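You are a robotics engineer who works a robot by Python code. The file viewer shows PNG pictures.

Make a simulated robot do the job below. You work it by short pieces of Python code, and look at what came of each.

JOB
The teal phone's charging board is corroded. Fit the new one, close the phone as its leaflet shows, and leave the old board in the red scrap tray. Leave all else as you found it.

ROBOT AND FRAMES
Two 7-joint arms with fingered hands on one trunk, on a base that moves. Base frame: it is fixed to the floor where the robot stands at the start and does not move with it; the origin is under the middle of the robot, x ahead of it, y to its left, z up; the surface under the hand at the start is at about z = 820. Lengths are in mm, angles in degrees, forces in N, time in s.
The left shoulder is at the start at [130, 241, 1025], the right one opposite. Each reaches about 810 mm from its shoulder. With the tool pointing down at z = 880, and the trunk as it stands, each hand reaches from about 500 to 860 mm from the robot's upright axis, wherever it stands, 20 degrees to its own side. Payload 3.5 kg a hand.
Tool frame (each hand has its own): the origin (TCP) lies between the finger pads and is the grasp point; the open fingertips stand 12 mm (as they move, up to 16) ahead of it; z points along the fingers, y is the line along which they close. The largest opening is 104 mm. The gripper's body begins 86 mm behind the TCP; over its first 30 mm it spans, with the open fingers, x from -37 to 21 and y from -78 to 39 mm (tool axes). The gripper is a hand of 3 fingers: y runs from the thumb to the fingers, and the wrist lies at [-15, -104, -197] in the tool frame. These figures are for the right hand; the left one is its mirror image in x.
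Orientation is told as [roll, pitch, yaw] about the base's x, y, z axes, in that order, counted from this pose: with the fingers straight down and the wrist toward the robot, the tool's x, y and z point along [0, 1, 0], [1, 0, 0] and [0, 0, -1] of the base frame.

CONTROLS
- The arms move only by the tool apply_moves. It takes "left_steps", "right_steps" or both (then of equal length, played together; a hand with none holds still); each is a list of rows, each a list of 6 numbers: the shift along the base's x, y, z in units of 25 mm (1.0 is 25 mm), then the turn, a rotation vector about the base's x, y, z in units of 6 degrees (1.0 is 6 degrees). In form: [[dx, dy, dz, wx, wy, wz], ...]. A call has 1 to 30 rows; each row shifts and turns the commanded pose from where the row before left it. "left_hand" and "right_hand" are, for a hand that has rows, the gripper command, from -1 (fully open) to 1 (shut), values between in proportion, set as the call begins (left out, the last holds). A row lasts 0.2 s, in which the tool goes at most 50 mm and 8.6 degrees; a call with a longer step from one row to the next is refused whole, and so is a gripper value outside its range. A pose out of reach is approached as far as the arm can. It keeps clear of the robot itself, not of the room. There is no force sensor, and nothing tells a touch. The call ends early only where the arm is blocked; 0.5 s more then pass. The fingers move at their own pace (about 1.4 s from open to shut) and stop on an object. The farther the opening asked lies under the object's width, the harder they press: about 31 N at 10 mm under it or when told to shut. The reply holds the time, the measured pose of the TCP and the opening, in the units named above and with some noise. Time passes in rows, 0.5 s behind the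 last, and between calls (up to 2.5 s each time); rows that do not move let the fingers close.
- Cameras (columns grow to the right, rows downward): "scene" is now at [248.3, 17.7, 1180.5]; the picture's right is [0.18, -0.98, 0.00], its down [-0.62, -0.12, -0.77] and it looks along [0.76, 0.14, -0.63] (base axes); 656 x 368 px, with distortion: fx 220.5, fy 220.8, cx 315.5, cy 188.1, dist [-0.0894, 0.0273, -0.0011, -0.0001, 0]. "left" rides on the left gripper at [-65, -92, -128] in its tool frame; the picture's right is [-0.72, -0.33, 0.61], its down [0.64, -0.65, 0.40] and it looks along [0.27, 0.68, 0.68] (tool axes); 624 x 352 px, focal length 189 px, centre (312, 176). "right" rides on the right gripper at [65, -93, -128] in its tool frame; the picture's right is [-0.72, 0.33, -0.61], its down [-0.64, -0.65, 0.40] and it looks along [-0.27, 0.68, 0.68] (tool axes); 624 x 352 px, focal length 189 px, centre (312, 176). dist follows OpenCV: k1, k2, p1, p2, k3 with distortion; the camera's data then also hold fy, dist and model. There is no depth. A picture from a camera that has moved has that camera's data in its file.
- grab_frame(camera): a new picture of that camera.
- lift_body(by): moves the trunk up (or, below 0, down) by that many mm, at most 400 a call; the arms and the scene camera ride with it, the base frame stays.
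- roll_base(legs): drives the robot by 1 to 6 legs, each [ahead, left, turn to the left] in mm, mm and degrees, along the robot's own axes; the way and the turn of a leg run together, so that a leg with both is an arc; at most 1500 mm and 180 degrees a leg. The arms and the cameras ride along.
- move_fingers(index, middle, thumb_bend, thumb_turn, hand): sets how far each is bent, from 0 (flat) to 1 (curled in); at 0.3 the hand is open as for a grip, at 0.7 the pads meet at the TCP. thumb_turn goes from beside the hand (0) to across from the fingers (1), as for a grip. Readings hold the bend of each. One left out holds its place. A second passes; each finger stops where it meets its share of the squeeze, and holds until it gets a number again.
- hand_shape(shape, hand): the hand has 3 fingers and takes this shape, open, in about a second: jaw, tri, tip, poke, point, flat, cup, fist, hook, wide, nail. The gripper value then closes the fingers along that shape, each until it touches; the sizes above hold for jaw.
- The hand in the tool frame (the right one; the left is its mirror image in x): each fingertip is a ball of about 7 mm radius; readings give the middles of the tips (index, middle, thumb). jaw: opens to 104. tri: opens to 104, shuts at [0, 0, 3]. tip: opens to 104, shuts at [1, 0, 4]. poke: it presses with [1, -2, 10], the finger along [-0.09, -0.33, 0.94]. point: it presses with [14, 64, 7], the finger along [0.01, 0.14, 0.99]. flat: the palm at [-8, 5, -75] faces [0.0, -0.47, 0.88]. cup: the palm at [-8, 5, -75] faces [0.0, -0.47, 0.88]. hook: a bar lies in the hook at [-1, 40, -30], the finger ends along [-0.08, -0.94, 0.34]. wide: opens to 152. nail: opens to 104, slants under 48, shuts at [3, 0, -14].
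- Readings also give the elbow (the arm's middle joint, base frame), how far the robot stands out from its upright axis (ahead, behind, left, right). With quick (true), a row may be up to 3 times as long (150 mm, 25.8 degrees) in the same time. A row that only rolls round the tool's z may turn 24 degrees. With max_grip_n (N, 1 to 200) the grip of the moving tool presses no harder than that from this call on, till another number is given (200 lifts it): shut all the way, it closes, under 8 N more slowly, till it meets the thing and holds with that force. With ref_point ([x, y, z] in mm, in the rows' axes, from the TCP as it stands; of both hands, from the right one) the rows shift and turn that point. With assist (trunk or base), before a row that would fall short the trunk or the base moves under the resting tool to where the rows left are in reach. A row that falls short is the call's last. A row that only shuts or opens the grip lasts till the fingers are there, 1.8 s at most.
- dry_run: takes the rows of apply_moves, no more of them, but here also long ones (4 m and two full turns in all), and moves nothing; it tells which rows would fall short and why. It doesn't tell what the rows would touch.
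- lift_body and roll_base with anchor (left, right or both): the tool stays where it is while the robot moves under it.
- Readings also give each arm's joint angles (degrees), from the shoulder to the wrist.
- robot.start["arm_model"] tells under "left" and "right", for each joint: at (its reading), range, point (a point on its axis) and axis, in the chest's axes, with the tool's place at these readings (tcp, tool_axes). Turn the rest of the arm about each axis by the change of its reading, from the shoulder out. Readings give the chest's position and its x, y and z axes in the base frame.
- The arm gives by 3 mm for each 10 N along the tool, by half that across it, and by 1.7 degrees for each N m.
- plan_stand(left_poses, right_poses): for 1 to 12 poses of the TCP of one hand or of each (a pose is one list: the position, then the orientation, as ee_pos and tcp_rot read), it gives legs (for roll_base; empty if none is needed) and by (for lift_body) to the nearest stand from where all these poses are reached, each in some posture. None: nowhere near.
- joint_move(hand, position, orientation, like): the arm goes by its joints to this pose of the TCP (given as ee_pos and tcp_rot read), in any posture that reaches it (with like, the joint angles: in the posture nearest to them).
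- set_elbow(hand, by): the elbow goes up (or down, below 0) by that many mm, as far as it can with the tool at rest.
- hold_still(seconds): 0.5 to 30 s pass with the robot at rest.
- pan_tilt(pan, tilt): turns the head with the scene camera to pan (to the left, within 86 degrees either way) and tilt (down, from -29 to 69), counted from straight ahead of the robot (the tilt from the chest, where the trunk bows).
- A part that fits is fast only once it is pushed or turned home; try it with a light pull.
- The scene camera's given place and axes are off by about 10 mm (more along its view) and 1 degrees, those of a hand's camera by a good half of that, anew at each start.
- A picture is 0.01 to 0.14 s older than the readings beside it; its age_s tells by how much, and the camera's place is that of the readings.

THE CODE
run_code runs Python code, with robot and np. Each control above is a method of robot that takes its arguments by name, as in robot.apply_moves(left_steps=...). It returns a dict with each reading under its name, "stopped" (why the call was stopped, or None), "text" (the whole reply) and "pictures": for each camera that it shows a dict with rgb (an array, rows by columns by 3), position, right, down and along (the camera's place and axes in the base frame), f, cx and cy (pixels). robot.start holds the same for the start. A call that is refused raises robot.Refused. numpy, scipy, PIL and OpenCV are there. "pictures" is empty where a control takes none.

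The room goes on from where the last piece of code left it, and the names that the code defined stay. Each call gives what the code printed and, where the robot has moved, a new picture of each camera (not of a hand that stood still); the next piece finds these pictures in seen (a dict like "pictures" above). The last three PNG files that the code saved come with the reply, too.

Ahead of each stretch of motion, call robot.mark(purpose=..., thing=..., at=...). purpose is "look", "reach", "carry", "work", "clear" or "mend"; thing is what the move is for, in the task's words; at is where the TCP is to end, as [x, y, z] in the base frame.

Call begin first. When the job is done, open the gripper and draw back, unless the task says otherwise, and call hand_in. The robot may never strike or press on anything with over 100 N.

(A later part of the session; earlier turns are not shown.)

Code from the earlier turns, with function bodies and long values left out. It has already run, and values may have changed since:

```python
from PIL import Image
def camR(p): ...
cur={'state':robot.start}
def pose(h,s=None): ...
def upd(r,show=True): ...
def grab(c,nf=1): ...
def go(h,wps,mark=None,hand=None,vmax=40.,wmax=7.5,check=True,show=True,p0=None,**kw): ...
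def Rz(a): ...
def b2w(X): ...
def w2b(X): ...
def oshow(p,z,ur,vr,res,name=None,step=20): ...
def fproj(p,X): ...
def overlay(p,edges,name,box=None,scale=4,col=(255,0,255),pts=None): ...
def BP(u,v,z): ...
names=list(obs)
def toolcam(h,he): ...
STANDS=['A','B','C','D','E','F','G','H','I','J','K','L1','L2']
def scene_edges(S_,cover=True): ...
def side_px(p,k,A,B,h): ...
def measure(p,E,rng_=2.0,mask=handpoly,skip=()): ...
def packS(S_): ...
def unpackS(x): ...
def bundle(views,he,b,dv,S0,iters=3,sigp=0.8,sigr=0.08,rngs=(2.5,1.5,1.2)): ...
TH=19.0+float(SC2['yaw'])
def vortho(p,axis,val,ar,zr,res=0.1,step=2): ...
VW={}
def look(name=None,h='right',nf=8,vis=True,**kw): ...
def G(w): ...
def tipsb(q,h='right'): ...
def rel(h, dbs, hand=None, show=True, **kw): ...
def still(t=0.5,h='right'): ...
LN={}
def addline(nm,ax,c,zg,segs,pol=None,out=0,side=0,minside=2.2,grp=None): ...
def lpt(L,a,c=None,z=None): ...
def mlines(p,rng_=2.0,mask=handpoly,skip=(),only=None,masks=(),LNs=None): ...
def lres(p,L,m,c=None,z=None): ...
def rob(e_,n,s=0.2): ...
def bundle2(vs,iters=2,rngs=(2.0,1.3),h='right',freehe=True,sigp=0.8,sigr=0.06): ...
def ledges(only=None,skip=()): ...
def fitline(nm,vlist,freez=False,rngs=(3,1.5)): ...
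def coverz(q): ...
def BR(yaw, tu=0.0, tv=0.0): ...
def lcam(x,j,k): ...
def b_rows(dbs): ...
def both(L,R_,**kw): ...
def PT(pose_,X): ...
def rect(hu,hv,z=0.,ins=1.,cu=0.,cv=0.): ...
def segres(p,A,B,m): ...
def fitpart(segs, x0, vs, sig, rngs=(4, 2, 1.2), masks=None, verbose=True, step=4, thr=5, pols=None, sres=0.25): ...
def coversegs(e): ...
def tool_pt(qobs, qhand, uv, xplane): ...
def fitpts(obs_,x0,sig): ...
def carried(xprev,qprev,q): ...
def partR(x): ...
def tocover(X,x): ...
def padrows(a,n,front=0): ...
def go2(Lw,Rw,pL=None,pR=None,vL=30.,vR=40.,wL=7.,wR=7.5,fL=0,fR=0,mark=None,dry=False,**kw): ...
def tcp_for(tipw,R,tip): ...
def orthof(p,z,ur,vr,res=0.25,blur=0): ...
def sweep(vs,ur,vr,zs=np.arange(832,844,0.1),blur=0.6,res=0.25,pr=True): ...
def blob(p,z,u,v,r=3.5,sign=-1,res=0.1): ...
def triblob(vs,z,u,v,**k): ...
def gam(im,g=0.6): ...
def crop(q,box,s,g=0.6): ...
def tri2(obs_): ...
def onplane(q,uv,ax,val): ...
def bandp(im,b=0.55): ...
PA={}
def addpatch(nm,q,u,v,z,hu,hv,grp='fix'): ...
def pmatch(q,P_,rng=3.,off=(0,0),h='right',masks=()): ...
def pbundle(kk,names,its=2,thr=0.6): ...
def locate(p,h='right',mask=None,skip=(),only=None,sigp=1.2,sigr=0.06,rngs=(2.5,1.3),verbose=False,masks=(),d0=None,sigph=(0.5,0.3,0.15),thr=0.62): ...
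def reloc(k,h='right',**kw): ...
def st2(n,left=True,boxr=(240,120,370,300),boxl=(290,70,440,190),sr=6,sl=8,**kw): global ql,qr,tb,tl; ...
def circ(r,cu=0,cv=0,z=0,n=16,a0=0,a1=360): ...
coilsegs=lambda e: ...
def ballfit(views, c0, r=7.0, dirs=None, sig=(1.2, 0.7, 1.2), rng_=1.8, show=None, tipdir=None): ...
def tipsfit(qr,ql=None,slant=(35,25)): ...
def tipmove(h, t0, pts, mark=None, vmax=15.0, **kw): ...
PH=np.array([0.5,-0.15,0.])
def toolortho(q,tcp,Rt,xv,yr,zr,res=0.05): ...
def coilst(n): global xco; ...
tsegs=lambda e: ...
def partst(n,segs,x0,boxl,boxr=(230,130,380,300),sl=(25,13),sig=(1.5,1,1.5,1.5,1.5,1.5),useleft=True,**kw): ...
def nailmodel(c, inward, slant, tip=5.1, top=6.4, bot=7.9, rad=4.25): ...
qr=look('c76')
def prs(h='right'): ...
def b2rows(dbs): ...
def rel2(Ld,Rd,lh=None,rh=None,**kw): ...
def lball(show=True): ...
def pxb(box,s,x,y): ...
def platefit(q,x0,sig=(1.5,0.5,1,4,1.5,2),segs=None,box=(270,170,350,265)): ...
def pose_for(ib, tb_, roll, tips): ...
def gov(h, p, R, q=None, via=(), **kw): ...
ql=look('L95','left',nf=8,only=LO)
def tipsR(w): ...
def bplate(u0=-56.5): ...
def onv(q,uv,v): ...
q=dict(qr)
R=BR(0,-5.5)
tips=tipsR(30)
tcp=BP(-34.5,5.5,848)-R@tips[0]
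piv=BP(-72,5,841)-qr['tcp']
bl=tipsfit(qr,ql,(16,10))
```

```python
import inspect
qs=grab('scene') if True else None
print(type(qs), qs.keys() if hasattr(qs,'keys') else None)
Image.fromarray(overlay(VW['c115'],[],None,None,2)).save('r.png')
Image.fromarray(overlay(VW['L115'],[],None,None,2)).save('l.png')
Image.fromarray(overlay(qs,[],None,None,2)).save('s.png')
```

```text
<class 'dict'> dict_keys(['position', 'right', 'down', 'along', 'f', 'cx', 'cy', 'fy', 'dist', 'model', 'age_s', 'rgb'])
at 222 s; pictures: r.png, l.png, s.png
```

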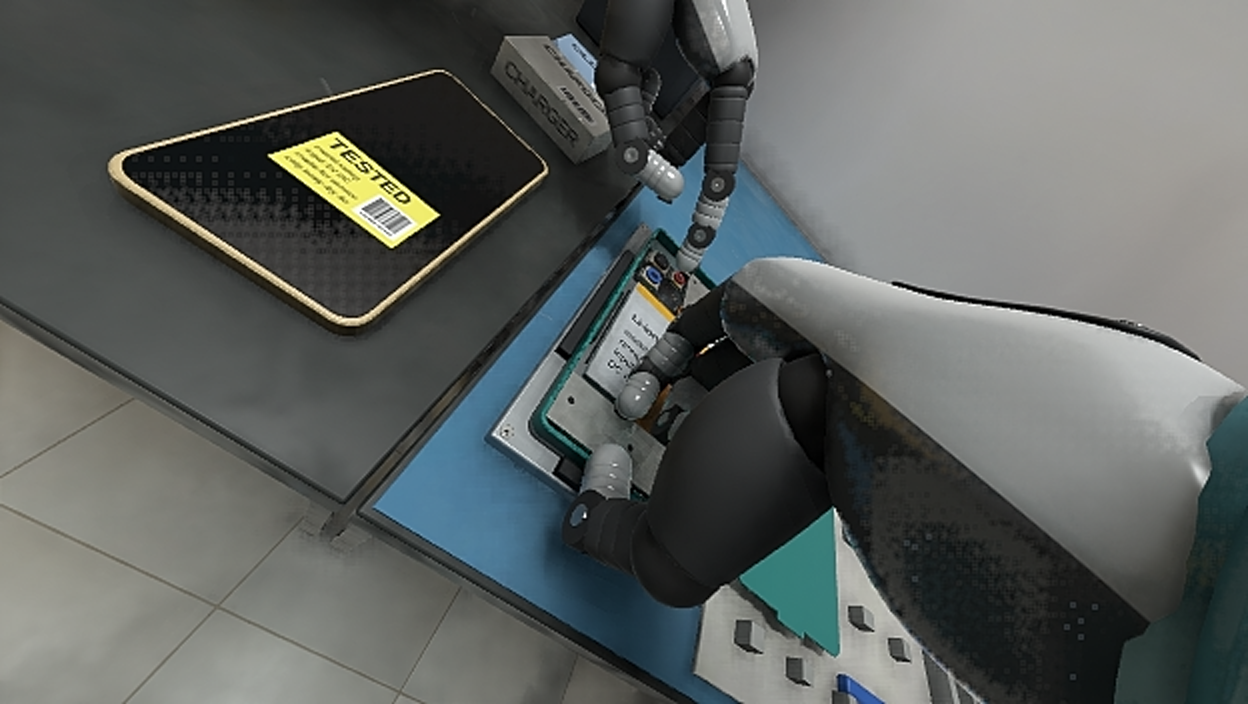

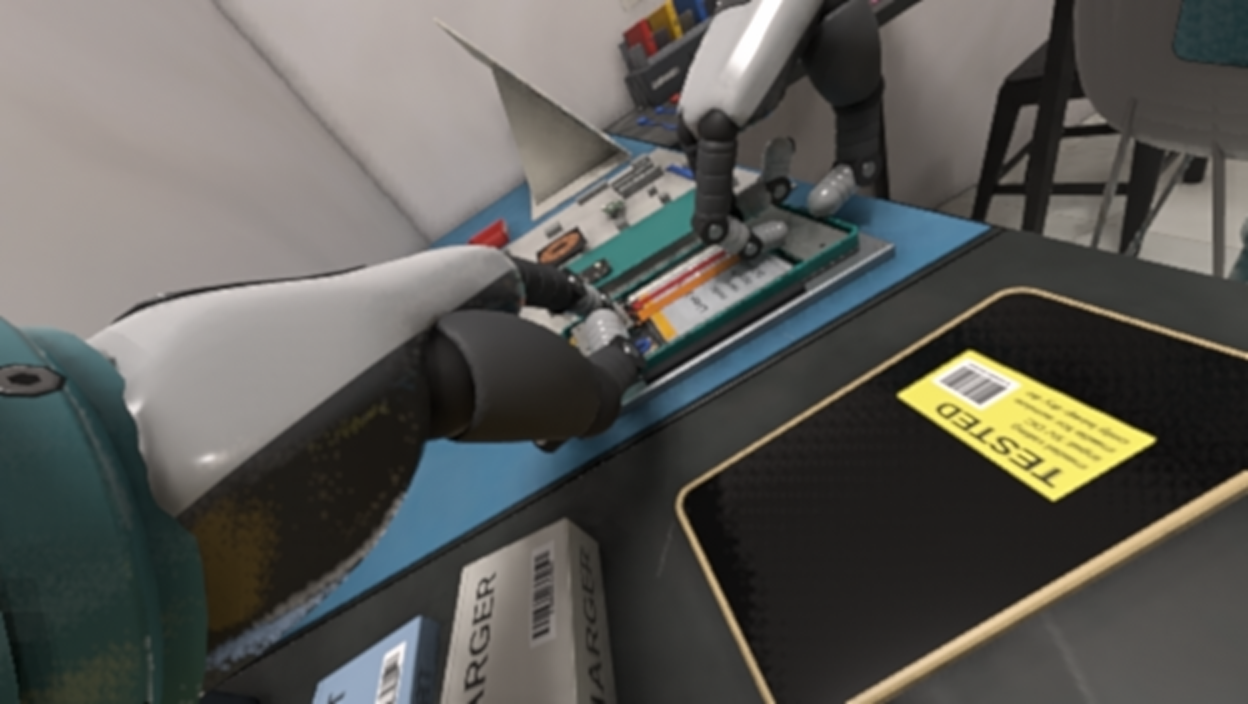

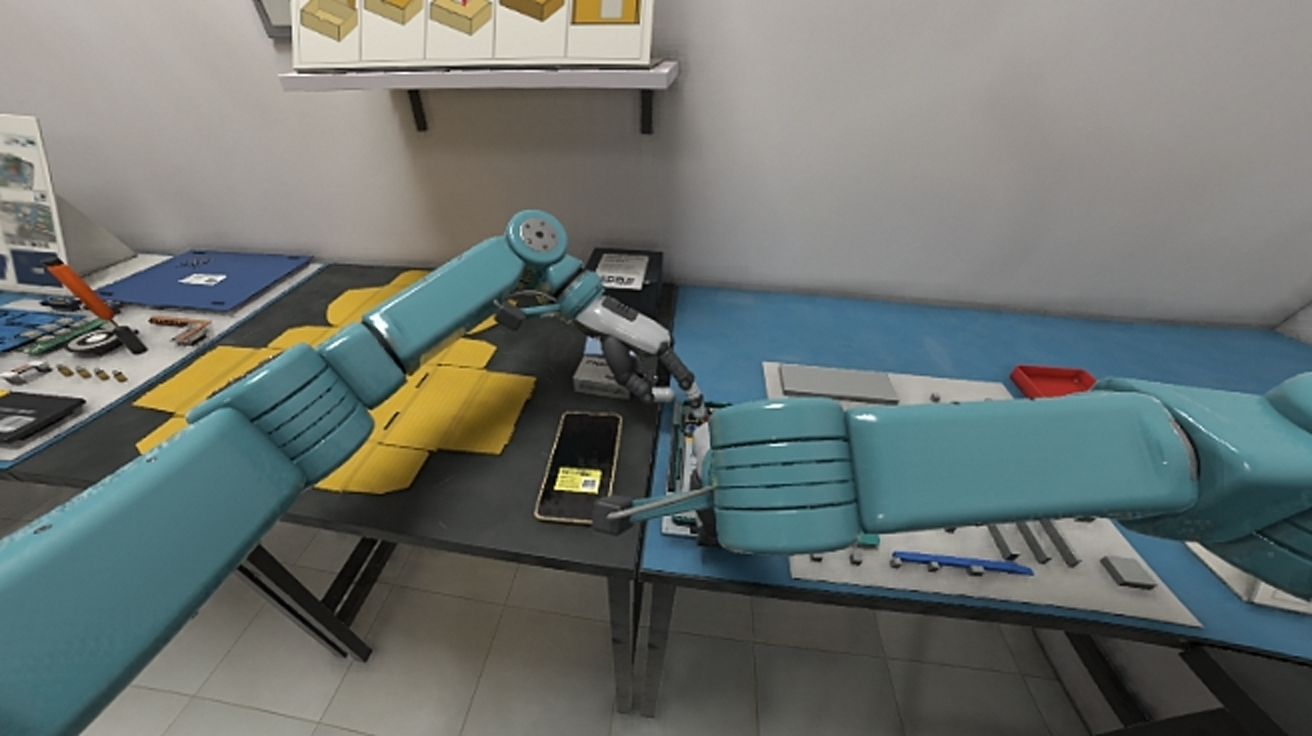

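```python
for k in ['c45','c46','c47','c90','c91','c94','c100','c103','c104','c105','c106','c107','c108','c109','c110','c111','c112','c113','c114','c115']:
    q=VW[k];print(k,w2b(q['tcp']),w2b(q['position']),q['state']['time_s'],q['state']['right_shape'])
a=oshow(VW['c45'],833,(-110,110),(-400,-160),0.25)
Image.fromarray(gam(a,0.7)).save('a.png')
Image.fromarray(crop(VW['c104'],(230,100,400,300),6,0.7)).save('b.png')
```

```text
c45 [  81.12 -239.67  904.9 ] [  15.37 -315.65 1030.4 ] 98.5 jaw
c46 [  4.23 -68.32 891.55] [ -87.24 -108.78 1017.43] 102.4 jaw
c47 [-56.48  -4.8  862.18] [-137.71   53.75  987.97] 105.5 nail
c90 [ 62.73 -22.63 834.09] [-21.53  36.45 957.61] 174.8 nail
c91 [ 64.2  -16.93 838.72] [ -7.42 -11.   982.54] 177.4 nail
c94 [ 61.66 -19.49 835.42] [-23.86  -8.45 971.12] 182.6 nail
c100 [-62.71   3.4  833.12] [-127.39   62.24  968.03] 191.2 nail
c103 [-42.31  -4.63 834.55] [-106.15   54.4   969.78] 195.1 nail
c104 [-33.99  -3.01 836.47] [-122.97   56.38  956.48] 196.1 nail
c105 [-23.21  -2.88 832.76] [-111.71   56.51  953.13] 197.5 nail
c106 [-61.38  -4.32 859.09] [-163.46   54.54  968.46] 200.6 poke
c107 [-58.34  -6.75 848.02] [-160.59   51.87  957.36] 202.5 poke
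c108 [-56.31   0.37 859.93] [-114.16   59.84  997.64] 207.1 tip
c109 [-79.26   2.74 851.61] [-160.47   61.71  977.21] 208.3 tip
c110 [-91.43   1.67 848.08] [-172.7    60.62  973.65] 209.8 tip
c111 [-82.58   3.76 847.49] [-164.37   62.73  972.72] 210.9 tip
c112 [-92.16   4.81 845.18] [-173.58   63.78  970.65] 212.0 tip
c113 [-57.61   2.81 835.58] [-126.14   62.12  968.37] 216.5 nail
c114 [-57.17   2.53 831.4 ] [-125.36   61.88  964.34] 219.8 nail
c115 [-57.39   4.02 832.35] [-139.67   62.45  957.5 ] 221.8 nail
at 222 s; pictures: a.png, b.png
```

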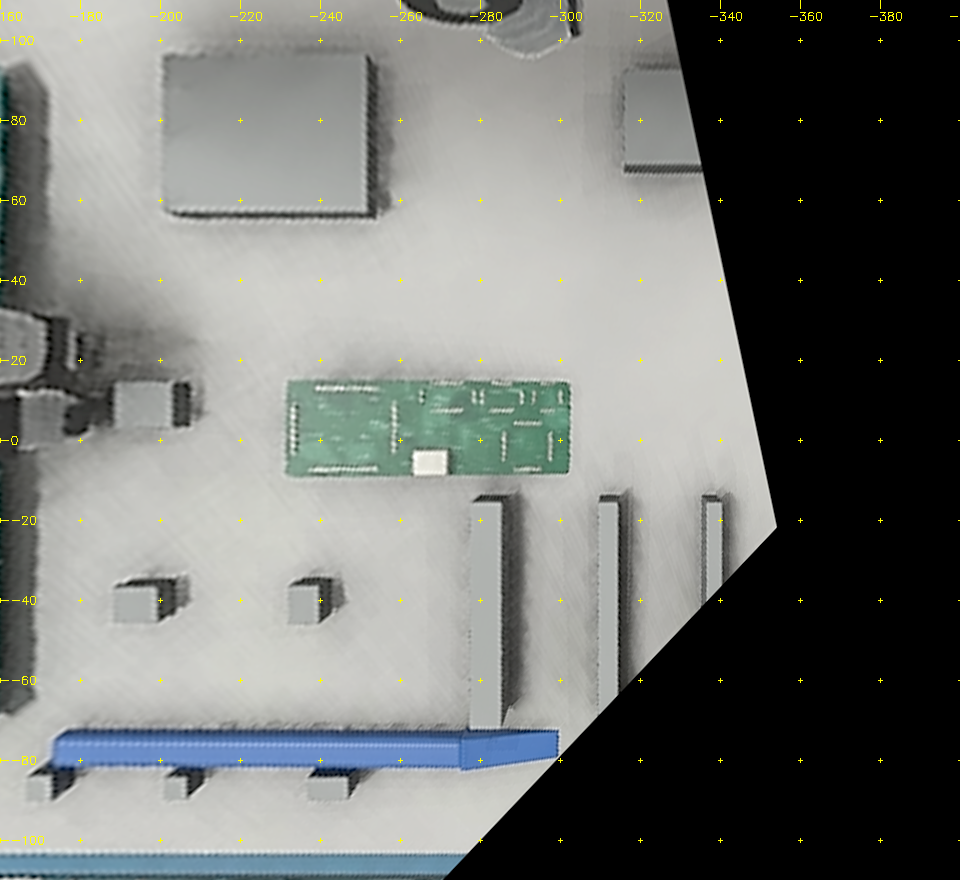

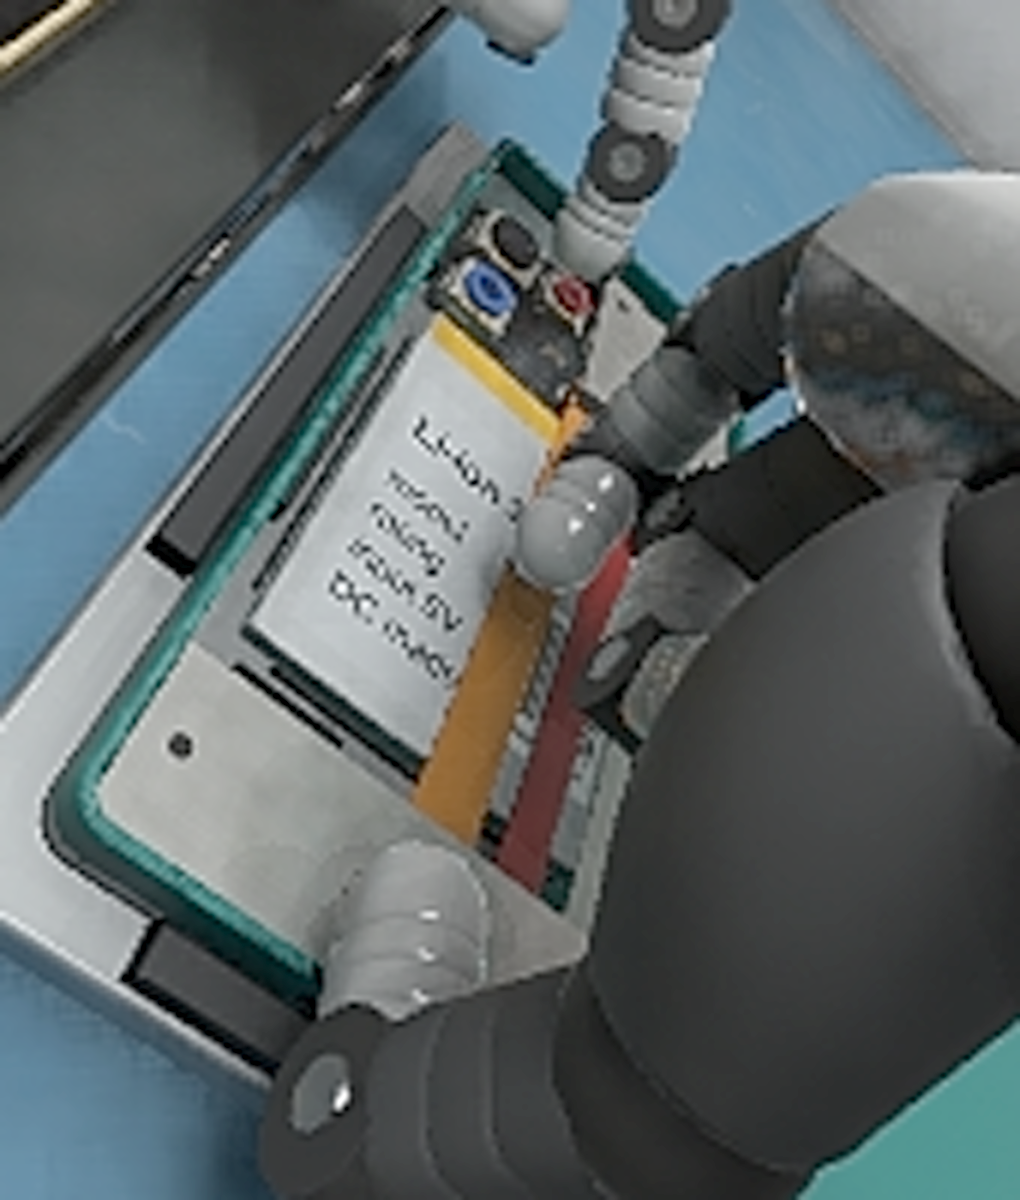

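```python
def vis_in(q,P):
    X=b2w(np.array([P],float));d=(X-q['position'])@camR(q)
    if d[0,2]<=0: return None
    uv=fproj(q,X)[0]
    if 0<uv[0]<624 and 0<uv[1]<352: return uv.round(0),round(float(np.linalg.norm(X-q['position'])))
for k,q in VW.items():
    a=vis_in(q,(3,-267,834));b=vis_in(q,(-77,-290,830))
    if (a and a[1]<330) or (b and b[1]<300): print(k,a,b,w2b(q['position']).round(0))
a=oshow(VW['c45'],834.2,(-14,20),(-306,-228),0.07,step=5)
Image.fromarray(gam(a,0.9)).save('a.png')
```

```text
l15 (array([288., 131.]), 285) (array([322.,  86.]), 305) [-42. -21. 971.]
c44 (array([176., 224.]), 203) (array([ 28., 196.]), 223) [  15. -316. 1031.]
l16 (array([284., 129.]), 277) (array([319.,  82.]), 297) [-42. -26. 962.]
c45 (array([175., 224.]), 203) (array([ 27., 196.]), 222) [  15. -316. 1030.]
c58 (array([397., 311.]), 317) None [ -87.  -15. 1004.]
c59 (array([397., 311.]), 317) None [ -87.  -15. 1004.]
c60 (array([397., 311.]), 317) None [ -87.  -15. 1004.]
c61 (array([397., 311.]), 317) None [ -87.  -15. 1004.]
at 222 s; pictures: a.png
```

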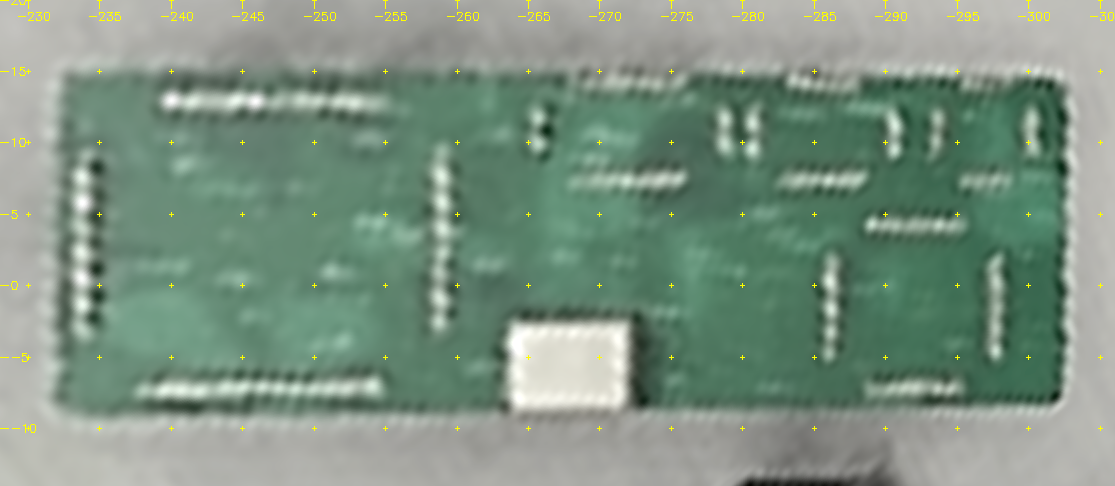

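```python
ims=[]
for k,q in VW.items():
    b=vis_in(q,(-77,-235,830))
    if b and b[1]<400: print(k,b,w2b(q['position']).round(0),end=' | ')
def around(q,P,hw,hh,s,g=0.8):
    uv=fproj(q,b2w(np.array([P],float)))[0];x0=int(max(0,uv[0]-hw));y0=int(max(0,uv[1]-hh));box=(x0,y0,int(min(q['rgb'].shape[1],x0+2*hw)),int(min(q['rgb'].shape[0],y0+2*hh)))
    return crop(q,box,s,g),box
im,box=around(VW['c45'],(-77,-240,830),70,70,7);Image.fromarray(im).save('a.png');print(box)
im,box=around(VW['l16'],(-77,-240,830),50,50,8);Image.fromarray(im).save('b.png');print(box)
im,box=around(VW['c46'],(-77,-220,830),70,70,7);Image.fromarray(im).save('c.png');print(box)
```

```text
l1 (array([279., 114.]), 395) [-219.  118.  935.] | l2 (array([274., 104.]), 382) [-199.  116.  920.] | l3 (array([275., 103.]), 380) [-194.  115.  919.] | l4 (array([273., 103.]), 380) [-194.  115.  920.] | l5 (array([248., 140.]), 361) [-205.   91.  917.] | l6 (array([248., 137.]), 358) [-197.   90.  918.] | l7 (array([247., 135.]), 357) [-194.   91.  917.] | l8 (array([249., 134.]), 355) [-192.   89.  920.] | l9 (array([253., 131.]), 358) [-189.   90.  928.] | l10 (array([253., 131.]), 358) [-189.   90.  928.] | l11 (array([332.,  70.]), 368) [-34.  89. 998.] | l12 (array([323.,  55.]), 361) [-23.  92. 971.] | l13 (array([324.,  56.]), 361) [-22.  94. 970.] | l14 (array([324.,  56.]), 361) [-22.  93. 970.] | l15 (array([339.,  98.]), 258) [-42. -21. 971.] | c44 (array([109., 146.]), 235) [  15. -316. 1031.] | l16 (array([337.,  94.]), 250) [-42. -26. 962.] | c45 (array([109., 146.]), 235) [  15. -316. 1030.] | c102 (array([450., 350.]), 333) [-130.   63.  970.] | c108 (array([424., 349.]), 341) [-114.   60.  998.] | c109 (array([434., 334.]), 342) [-160.   62.  977.] | c110 (array([436., 322.]), 342) [-173.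   61.  974.] | c111 (array([438., 331.]), 342) [-164.   63.  973.] | c112 (array([439., 322.]), 344) [-174.   64.  971.] | (33, 79, 173, 219)
(285, 42, 385, 142)
Traceback (most recent call last):
  File "code209", line 10, in <module>
    im,box=around(VW['c46'],(-77,-220,830),70,70,7);Image.fromarray(im).save('c.png');print(box)
           ~~~~~~^^^^^^^^^^^^^^^^^^^^^^^^^^^^^^^^^^
  File "code209", line 7, in around
    return crop(q,box,s,g),box
           ~~~~^^^^^^^^^^^
  File "code98", line 2, in crop
    def crop(q,box,s,g=0.6): return gam(overlay(q,[],None,box,s),g)
                                        ~~~~~~~^^^^^^^^^^^^^^^^^
  File "code21", line 41, in overlay
    im=cv2.resize(im[y0:y1,x0:x1],None,fx=scale,fy=scale,interpolation=cv2.INTER_CUBIC)
cv2.error: OpenCV(4.12.0) /io/opencv/modules/imgproc/src/resize.cpp:4208: error: (-215:Assertion failed) !ssize.empty() in function 'resize'
at 222 s; pictures: a.png, b.png
```

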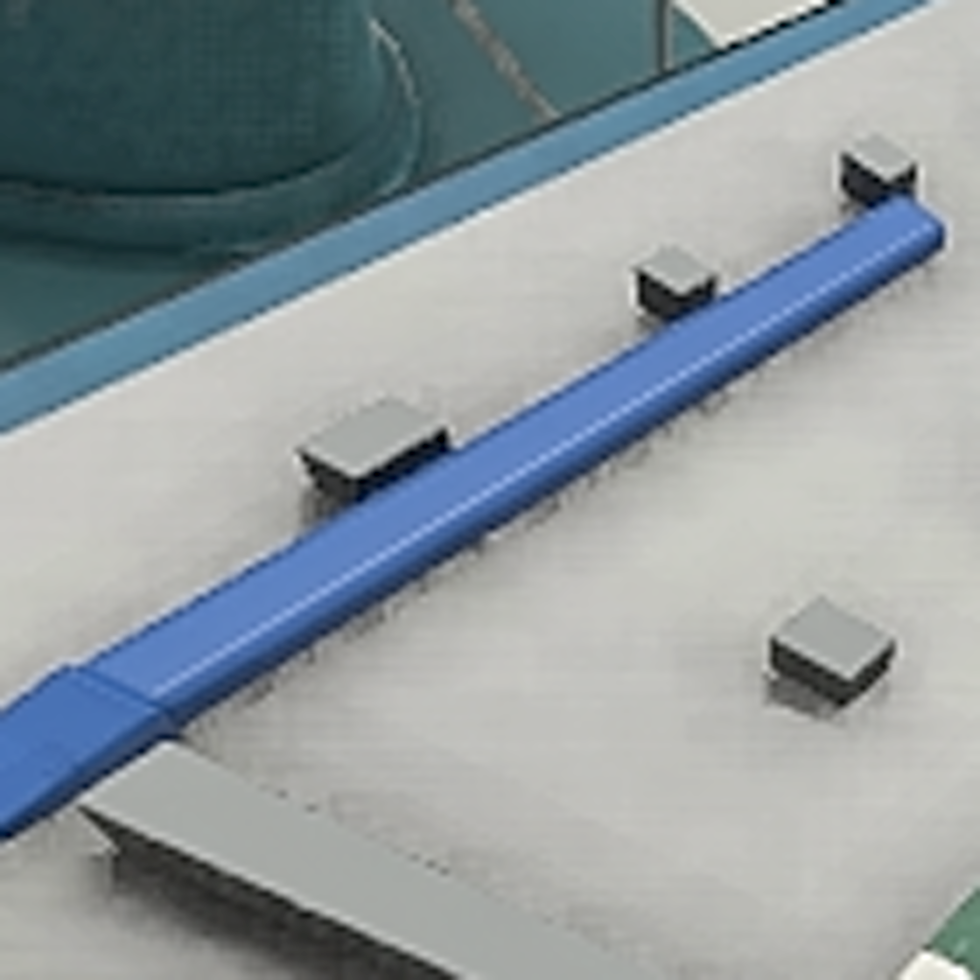

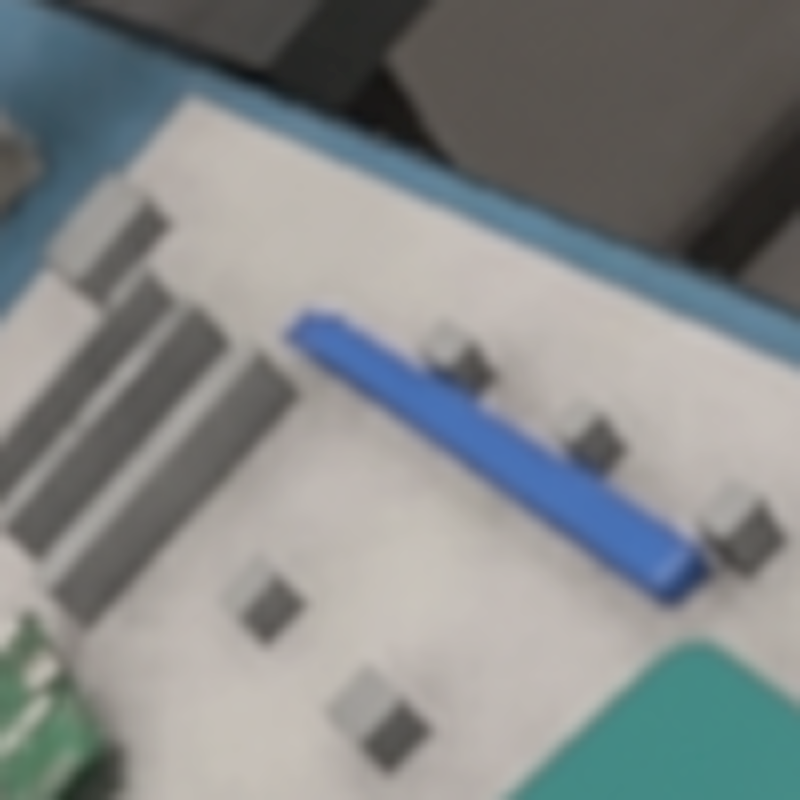

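```python
box=(0,150,90,230);Image.fromarray(crop(VW['c45'],box,12,0.8)).save('a.png')
a=oshow(VW['c45'],823.9,(-100,-60),(-310,-160),0.125,step=10);b=oshow(VW['c45'],829,(-100,-60),(-310,-160),0.125,step=10);c=oshow(VW['l16'],829,(-100,-60),(-310,-160),0.125,step=10)
Image.fromarray(gam(np.vstack([a,b,c]),0.9)).save('b.png')
```

```text
at 222 s; pictures: a.png, b.png
```

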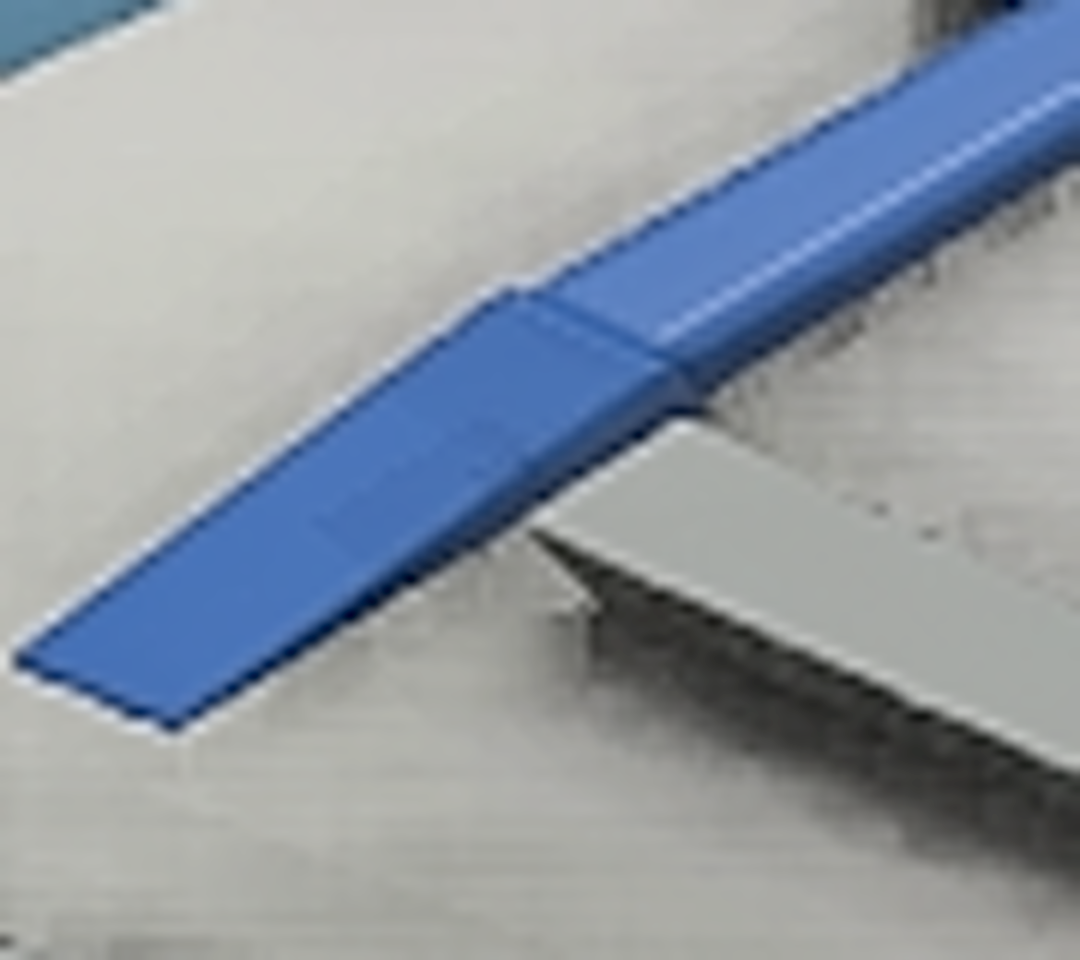

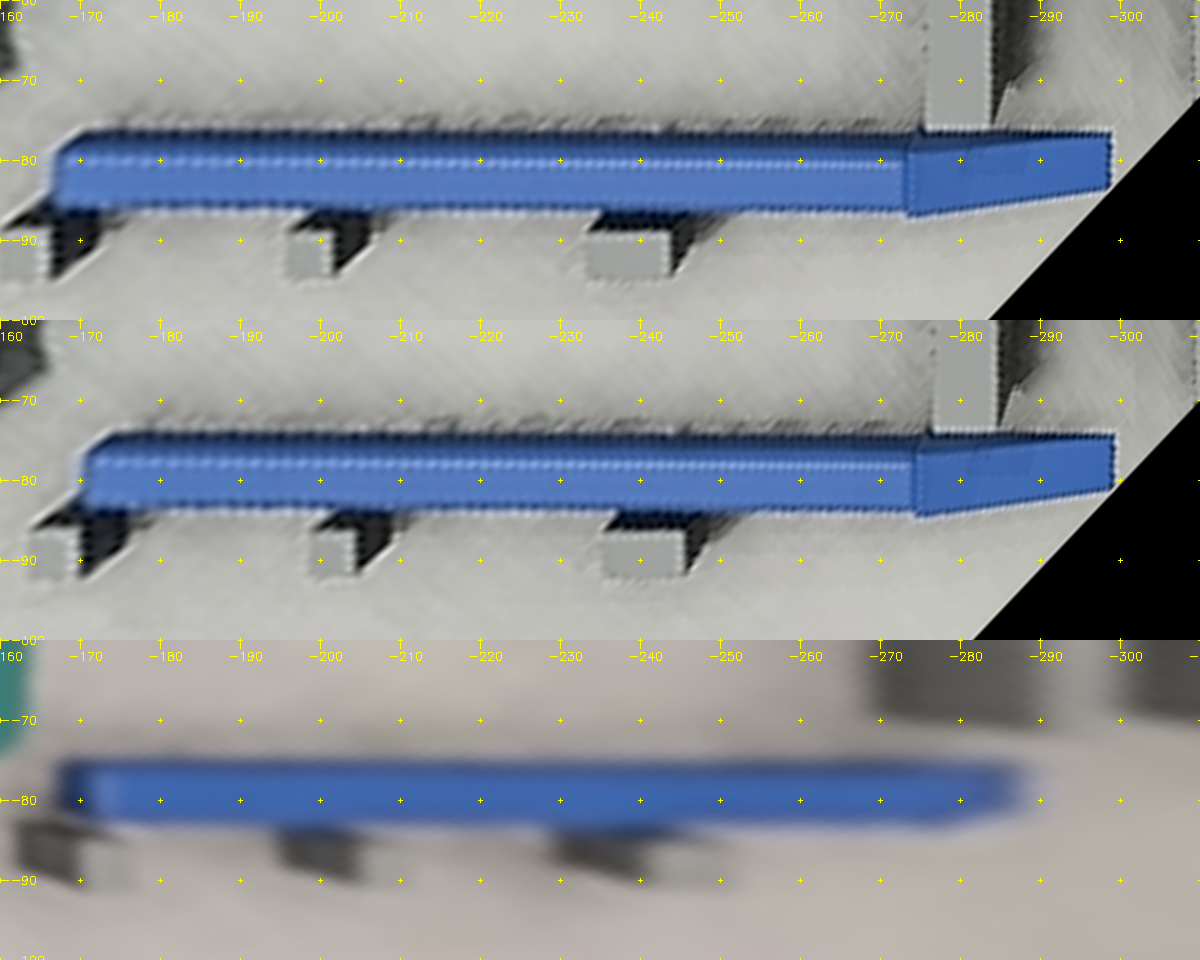

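```python
s=cur['state'];print(s['right_fingertips'],s['right_joint angles'])
q=look('c115b')
p0,R0=pose('right')
wps=[(b2w(np.array([-58,2,856.])),BR(0)),(b2w(np.array([-74,-170,856.])),BR(0)),(b2w(np.array([-80,-221.5,836.])),BR(0))]
r=go('right',wps,mark=('reach','spudger'),hand=G(19),vmax=30.,max_grip_n=6,show=False);prs()
qr=look('c116',vis=False)
print(tipsb(qr).round(1))
a=oshow(qr,830.9,(-115,-25),(-310,-160),0.15,step=10);Image.fromarray(gam(a,0.8)).save('a.png')
Image.fromarray(crop(qr,(150,80,470,352),3,0.8)).save('r.png')
```

```text
[[2.7, 14.5, -14.0], [-9.1, -4.0, -48.1], [2.9, -16.9, -15.3]] [107.8, 19.6, -90.4, 123.2, 53.0, -96.3, 99.0]
   lines 86 patches ['lab', 'lab2', 'scrNL', 'tph_fr', 'tph_fl', 'tph_nr', 'blue', 'red', 'dark'] ph [ 0.08  0.53 -0.03] sd [0.09 0.09 0.1 ]
look c115b tcp(b) [-57.39   4.02 832.35] rpy [ 0.07 -0.44  0.3 ] | cam [-57.42   4.21 832.93] | read [-58.14   3.67 831.6 ] d [ 0.09 -0.16 -0.58  0.01 -0.   -0.01]
t 224.2 [ -78.75 -222.16  836.  ] [-0.2, -0.2, 19.2] w 19.4 [[3.9, 16.9, -13.8], [-8.8, -3.0, -48.0], [3.0, -17.0, -14.4]] [0.72, 0.93, 0.5, 1.0]
look c116 tcp(b) [ -78.72 -221.65  835.9 ] rpy [ -0.51   0.19 -19.82] | cam [ -78.72 -221.65  835.9 ] | read [ -78.75 -222.16  836.  ] d [0. 0. 0. 0. 0. 0.]
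[[ -61.8 -217.7  849.7]
 [ -81.9 -230.2  883.9]
 [ -95.7 -218.5  850.2]]
at 224 s; pictures: scene, right, a.png, r.png
```

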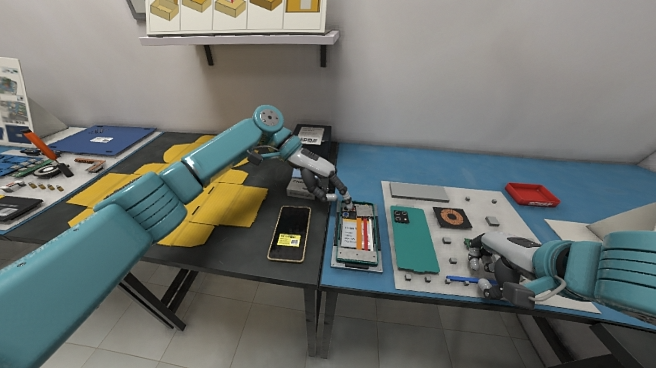

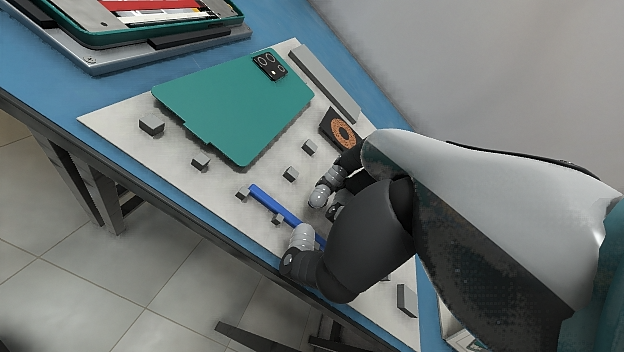

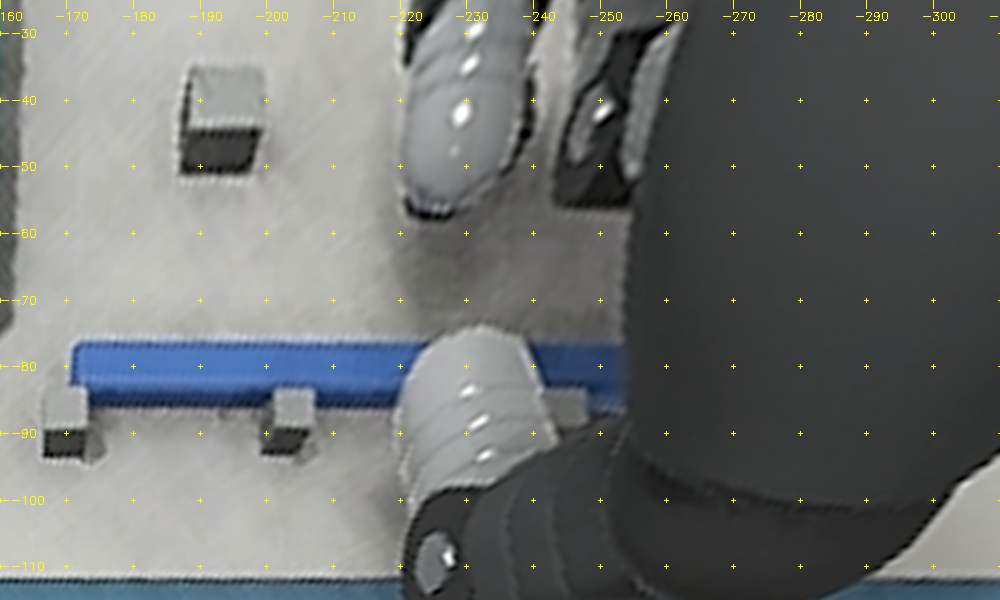

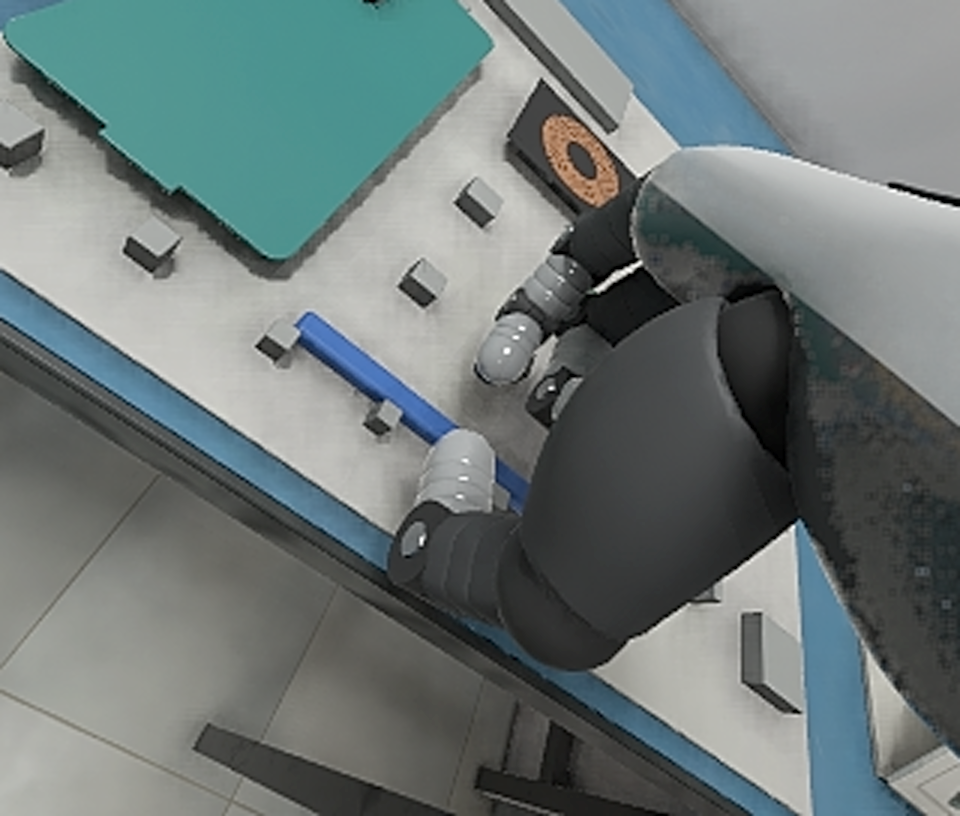

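```python
print(R0)
import types
used=set()
for k,f in list(globals().items()):
    if isinstance(f,types.FunctionType):
        def names(c):
            o=set(c.co_names)
            for x in c.co_consts:
                if isinstance(x,types.CodeType): o|=names(x)
            return o
        used|={n for n in names(f.__code__) if n in globals() and not callable(globals()[n]) and not isinstance(globals()[n],types.ModuleType)}
print(sorted(used))
```

```text
[[-0.34  0.94  0.01]
 [ 0.94  0.34  0.  ]
 [ 0.    0.01 -1.  ]]
['AM', 'BO', 'CAMN', 'CAMT', 'COILS', 'GL', 'GSKIP', 'HE', 'L0', 'LN', 'LO', 'Lv', 'MASK', 'NRM', 'PA', 'PB', 'PH', 'PRES', 'PSKIP', 'R0', 'SC', 'STANDS', 'TH', 'TLc', 'TOPS', 'VW', 'ZG', 'cur', 'handpoly', 'keys', 'n', 'obs', 'ql', 'qr', 'rng', 'robot', 'tb', 'tipobs', 'tl', 'vn', 'x', 'xco']
at 224 s; pictures: none, as the robot has not moved
```

```python
R0=np.array([[0,1,0],[1,0,0],[0,0,-1.]])
qr=look('c116',vis=False)
robot.mark(purpose='reach',thing='spudger',at=[float(v) for v in b2w(np.array([-79.9,-224.6,816.6]))])
rel('right',[(-0.9,-2.2,-6),(-0.3,-0.8,-7),(0,0,-4),(0,0,-2.3)])
qr=look('c117',vis=False);print(tipsb(qr).round(1))
a=oshow(qr,830.9,(-115,-25),(-280,-160),0.125,step=10);Image.fromarray(gam(a,0.8)).save('a.png')
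Image.fromarray(crop(qr,(230,140,380,300),6,0.8)).save('r.png')
```

```text
look c116 tcp(b) [ -78.72 -221.65  835.9 ] rpy [-0.31 -0.15 -0.12] | cam [ -78.72 -221.65  835.9 ] | read [ -78.75 -222.16  836.  ] d [0. 0. 0. 0. 0. 0.]
t 225.5 stop None [ -79.62 -225.24  816.  ] [-0.4, -0.2, 19.1] w 19.7 [[3.9, 16.9, -13.8], [-8.8, -3.0, -48.0], [3.0, -17.0, -14.4]]
look c117 tcp(b) [ -80.53 -223.9   815.59] rpy [-0.39 -0.21 -0.23] | cam [ -80.53 -223.9   815.59] | read [ -79.62 -225.24  816.  ] d [0. 0. 0. 0. 0. 0.]
[[ -63.7 -220.   829.4]
 [ -83.7 -232.4  863.6]
 [ -97.6 -220.7  829.9]]
at 225 s; pictures: scene, right, a.png, r.png
```

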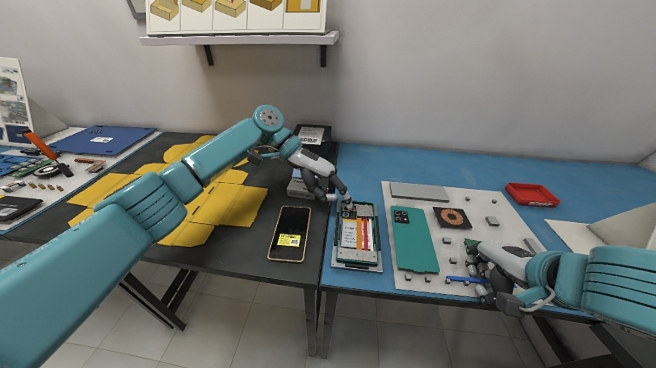

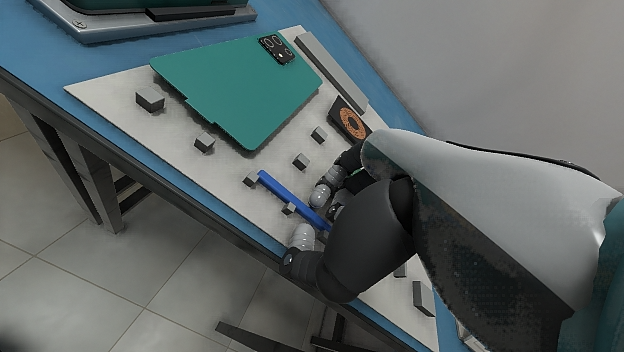

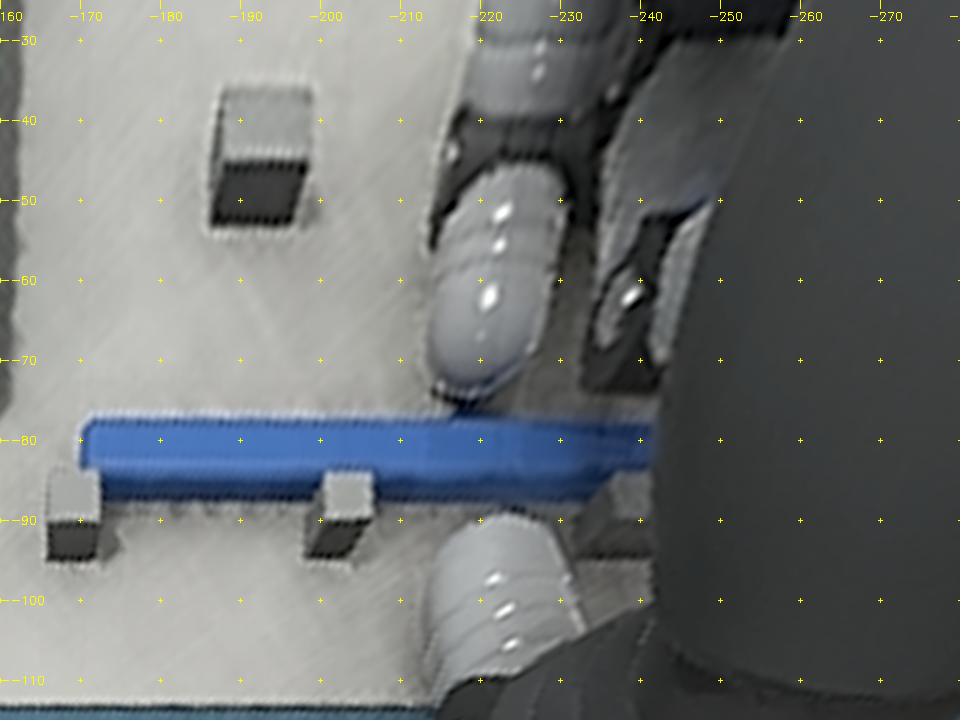

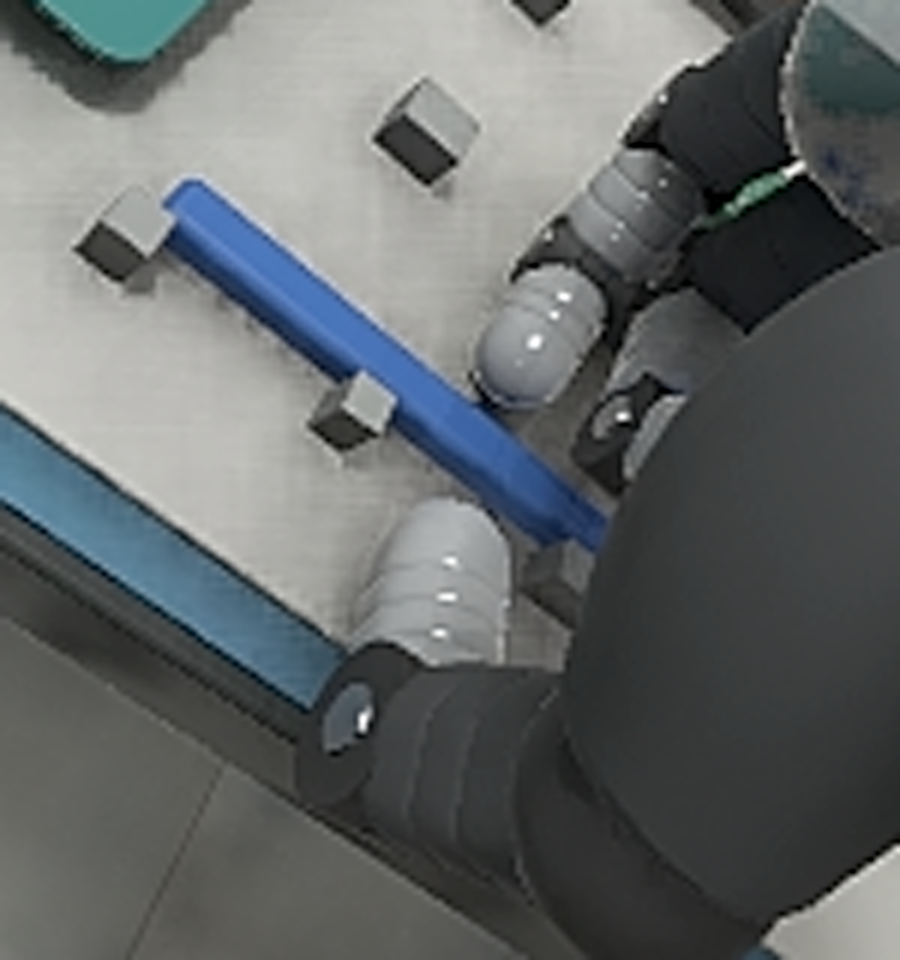

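```python
print(STANDS if not isinstance(STANDS,dict) else {k:STANDS[k] for k in STANDS})
print({k:(PA[k]['c'].round(1).tolist(),PA[k]['grp']) for k in PA})
print(list(LN.keys()))
q=look('c117v',verbose=True)
print(tipsb(q).round(1))
```

```text
['A', 'B', 'C', 'D', 'E', 'F', 'G', 'H', 'I', 'J', 'L1', 'L2']
{'lab': ([-35.1, 124.7, 830.5], 'fix'), 'lab2': ([-35.8, 147.4, 831.5], 'fix'), 'scrNL': ([-77.9, 39.5, 828.7], 'fix'), 'scrNR': ([-78.0, -48.5, 828.6], 'fix'), 'scrFL': ([98.7, 38.9, 829.5], 'fix'), 'tph_fr': ([61.4, 109.4, 830.3], 'fix'), 'tph_fl': ([58.3, 169.8, 830.3], 'fix'), 'tph_nr': ([-78.1, 102.1, 830.2], 'fix'), 'blue': ([47.7, 22.0, 837.3], 'ph'), 'red': ([67.0, 5.9, 837.1], 'ph'), 'dark': ([65.5, 22.1, 837.4], 'ph'), 'pcb': ([47.7, 6.3, 834.8], 'ph'), 'holeL': ([-55.9, 28.0, 838.7], 'ph'), 'holeM': ([-55.9, -4.0, 838.6], 'ph'), 'ring': ([-1.7, -3.9, 839.0], 'ph'), 'bLi': ([9.7, 13.2, 836.8], 'ph'), 'bmod': ([-6.6, 13.2, 836.8], 'ph'), 'binp': ([-22.3, 12.2, 836.8], 'ph'), 'byel': ([32.2, 26.2, 836.8], 'ph')}
['mat_l', 'mat_r', 'mat_n', 'mat_f', 'tab_n', 'tab_l', 'plate_r', 'plate_n', 'cover_r', 'cover_f', 'cover_n', 'cover_l', 'A_n', 'A_r', 'A_l', 'B_n', 'B_f', 'B_r', 'B_l', 'C_n', 'C_f', 'C_r', 'C_l', 'D_n', 'D_f', 'D_r', 'D_l', 'E_n', 'E_f', 'E_r', 'E_l', 'F_n', 'F_f', 'F_r', 'F_l', 'G_n', 'G_f', 'G_r', 'G_l', 'H_n', 'H_f', 'H_r', 'H_l', 'I_n', 'I_f', 'I_r', 'I_l', 'J_n', 'J_f', 'J_r', 'J_l', 'L1_n', 'L1_f', 'L1_r', 'L1_l', 'L2_n', 'L2_f', 'L2_r', 'L2_l']
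   lines 258 patches ['scrNR'] ph [0.15 0.35 0.  ] sd [0.07 0.14 0.1 ]
{'mat_l': (-0.04, 21), 'mat_r': (0.44, 12), 'mat_n': (-0.26, 69), 'mat_f': (0.09, 4), 'tab_n': (0.05, 76), 'plate_r': (-0.19, 16), 'plate_n': (0.48, 7), 'A_n': (-0.1, 17), 'A_r': (0.2, 2), 'A_l': (0.49, 2), 'G_n': (0.24, 2), 'G_f': (0.07, 2), 'G_r': (0.04, 4), 'G_l': (-0.17, 4), 'I_n': (-0.03, 2), 'I_f': (0.01, 2), 'I_r': (-0.83, 1), 'J_n': (0.02, 1), 'J_f': (-0.34, 1), 'J_l': (-0.12, 1), 'L1_n': (-0.07, 2), 'L1_f': (-0.46, 2), 'L1_r': (0.27, 2), 'L1_l': (0.02, 2), 'L2_n': (-0.08, 1), 'L2_f': (-0.53, 1), 'L2_r': (-0.04, 1), 'L2_l': (0.64, 1)} {'scrNR': (0.81, [-0.2, -1.6])}
look c117v tcp(b) [ -79.94 -224.55  816.54] rpy [-0.39 -0.25 -0.18] | cam [ -80.53 -223.9   815.59] | read [ -79.62 -225.24  816.  ] d [ 0.67 -0.53  0.89  0.01 -0.04  0.05]
[[ -63.1 -220.6  830.4]
 [ -83.2 -233.   864.6]
 [ -97.  -221.4  830.8]]
at 225 s; pictures: none, as the robot has not moved
```

```python
robot.mark(purpose='reach',thing='spudger',at=[float(v) for v in b2w(np.array([-79.9,-224.6,816.]))])
rel('right',[(0,0,-0.6)])
rel('right',[(0,0,0)],hand=1,max_grip_n=7)
robot.mark(purpose='carry',thing='spudger',at=[float(v) for v in b2w(np.array([-79.9,-224.6,836.]))])
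rel('right',[(0,0,4),(0,0,8),(0,0,8)])
qr=look('c118');print(tipsb(qr).round(1))
Image.fromarray(crop(qr,(230,140,380,300),6,0.8)).save('r.png')
```

```text
t 225.8 stop None [ -79.77 -225.08  816.2 ] [-0.4, -0.2, 19.1] w 19.4 [[3.9, 16.9, -13.8], [-9.8, -4.6, -47.7], [3.0, -17.0, -14.4]]
t 227.3 stop None [ -79.87 -225.37  815.9 ] [-0.4, -0.1, 19.1] w 8.1 [[2.6, 11.4, -14.2], [-7.7, -3.3, -47.2], [2.3, -9.5, -15.4]]
t 228.4 stop None [ -80.71 -224.44  835.8 ] [-0.4, -0.1, 19.1] w 4.9 [[4.3, 10.6, -13.2], [-8.4, -2.8, -57.2], [3.4, -8.6, -16.4]]
   lines 244 patches ['scrNR'] ph [0.15 0.35 0.  ] sd [0.08 0.18 0.12]
look c118 tcp(b) [ -80.68 -224.9   835.68] rpy [-0.37 -0.16 -0.15] | cam [ -81.51 -225.76  835.83] | read [ -80.71 -224.44  835.8 ] d [ 0.38  0.86 -0.19  0.06 -0.04  0.06]
[[ -70.1 -220.5  848.9]
 [ -83.7 -232.9  892.9]
 [ -89.3 -221.4  852. ]]
at 228 s; pictures: scene, right, r.png
```

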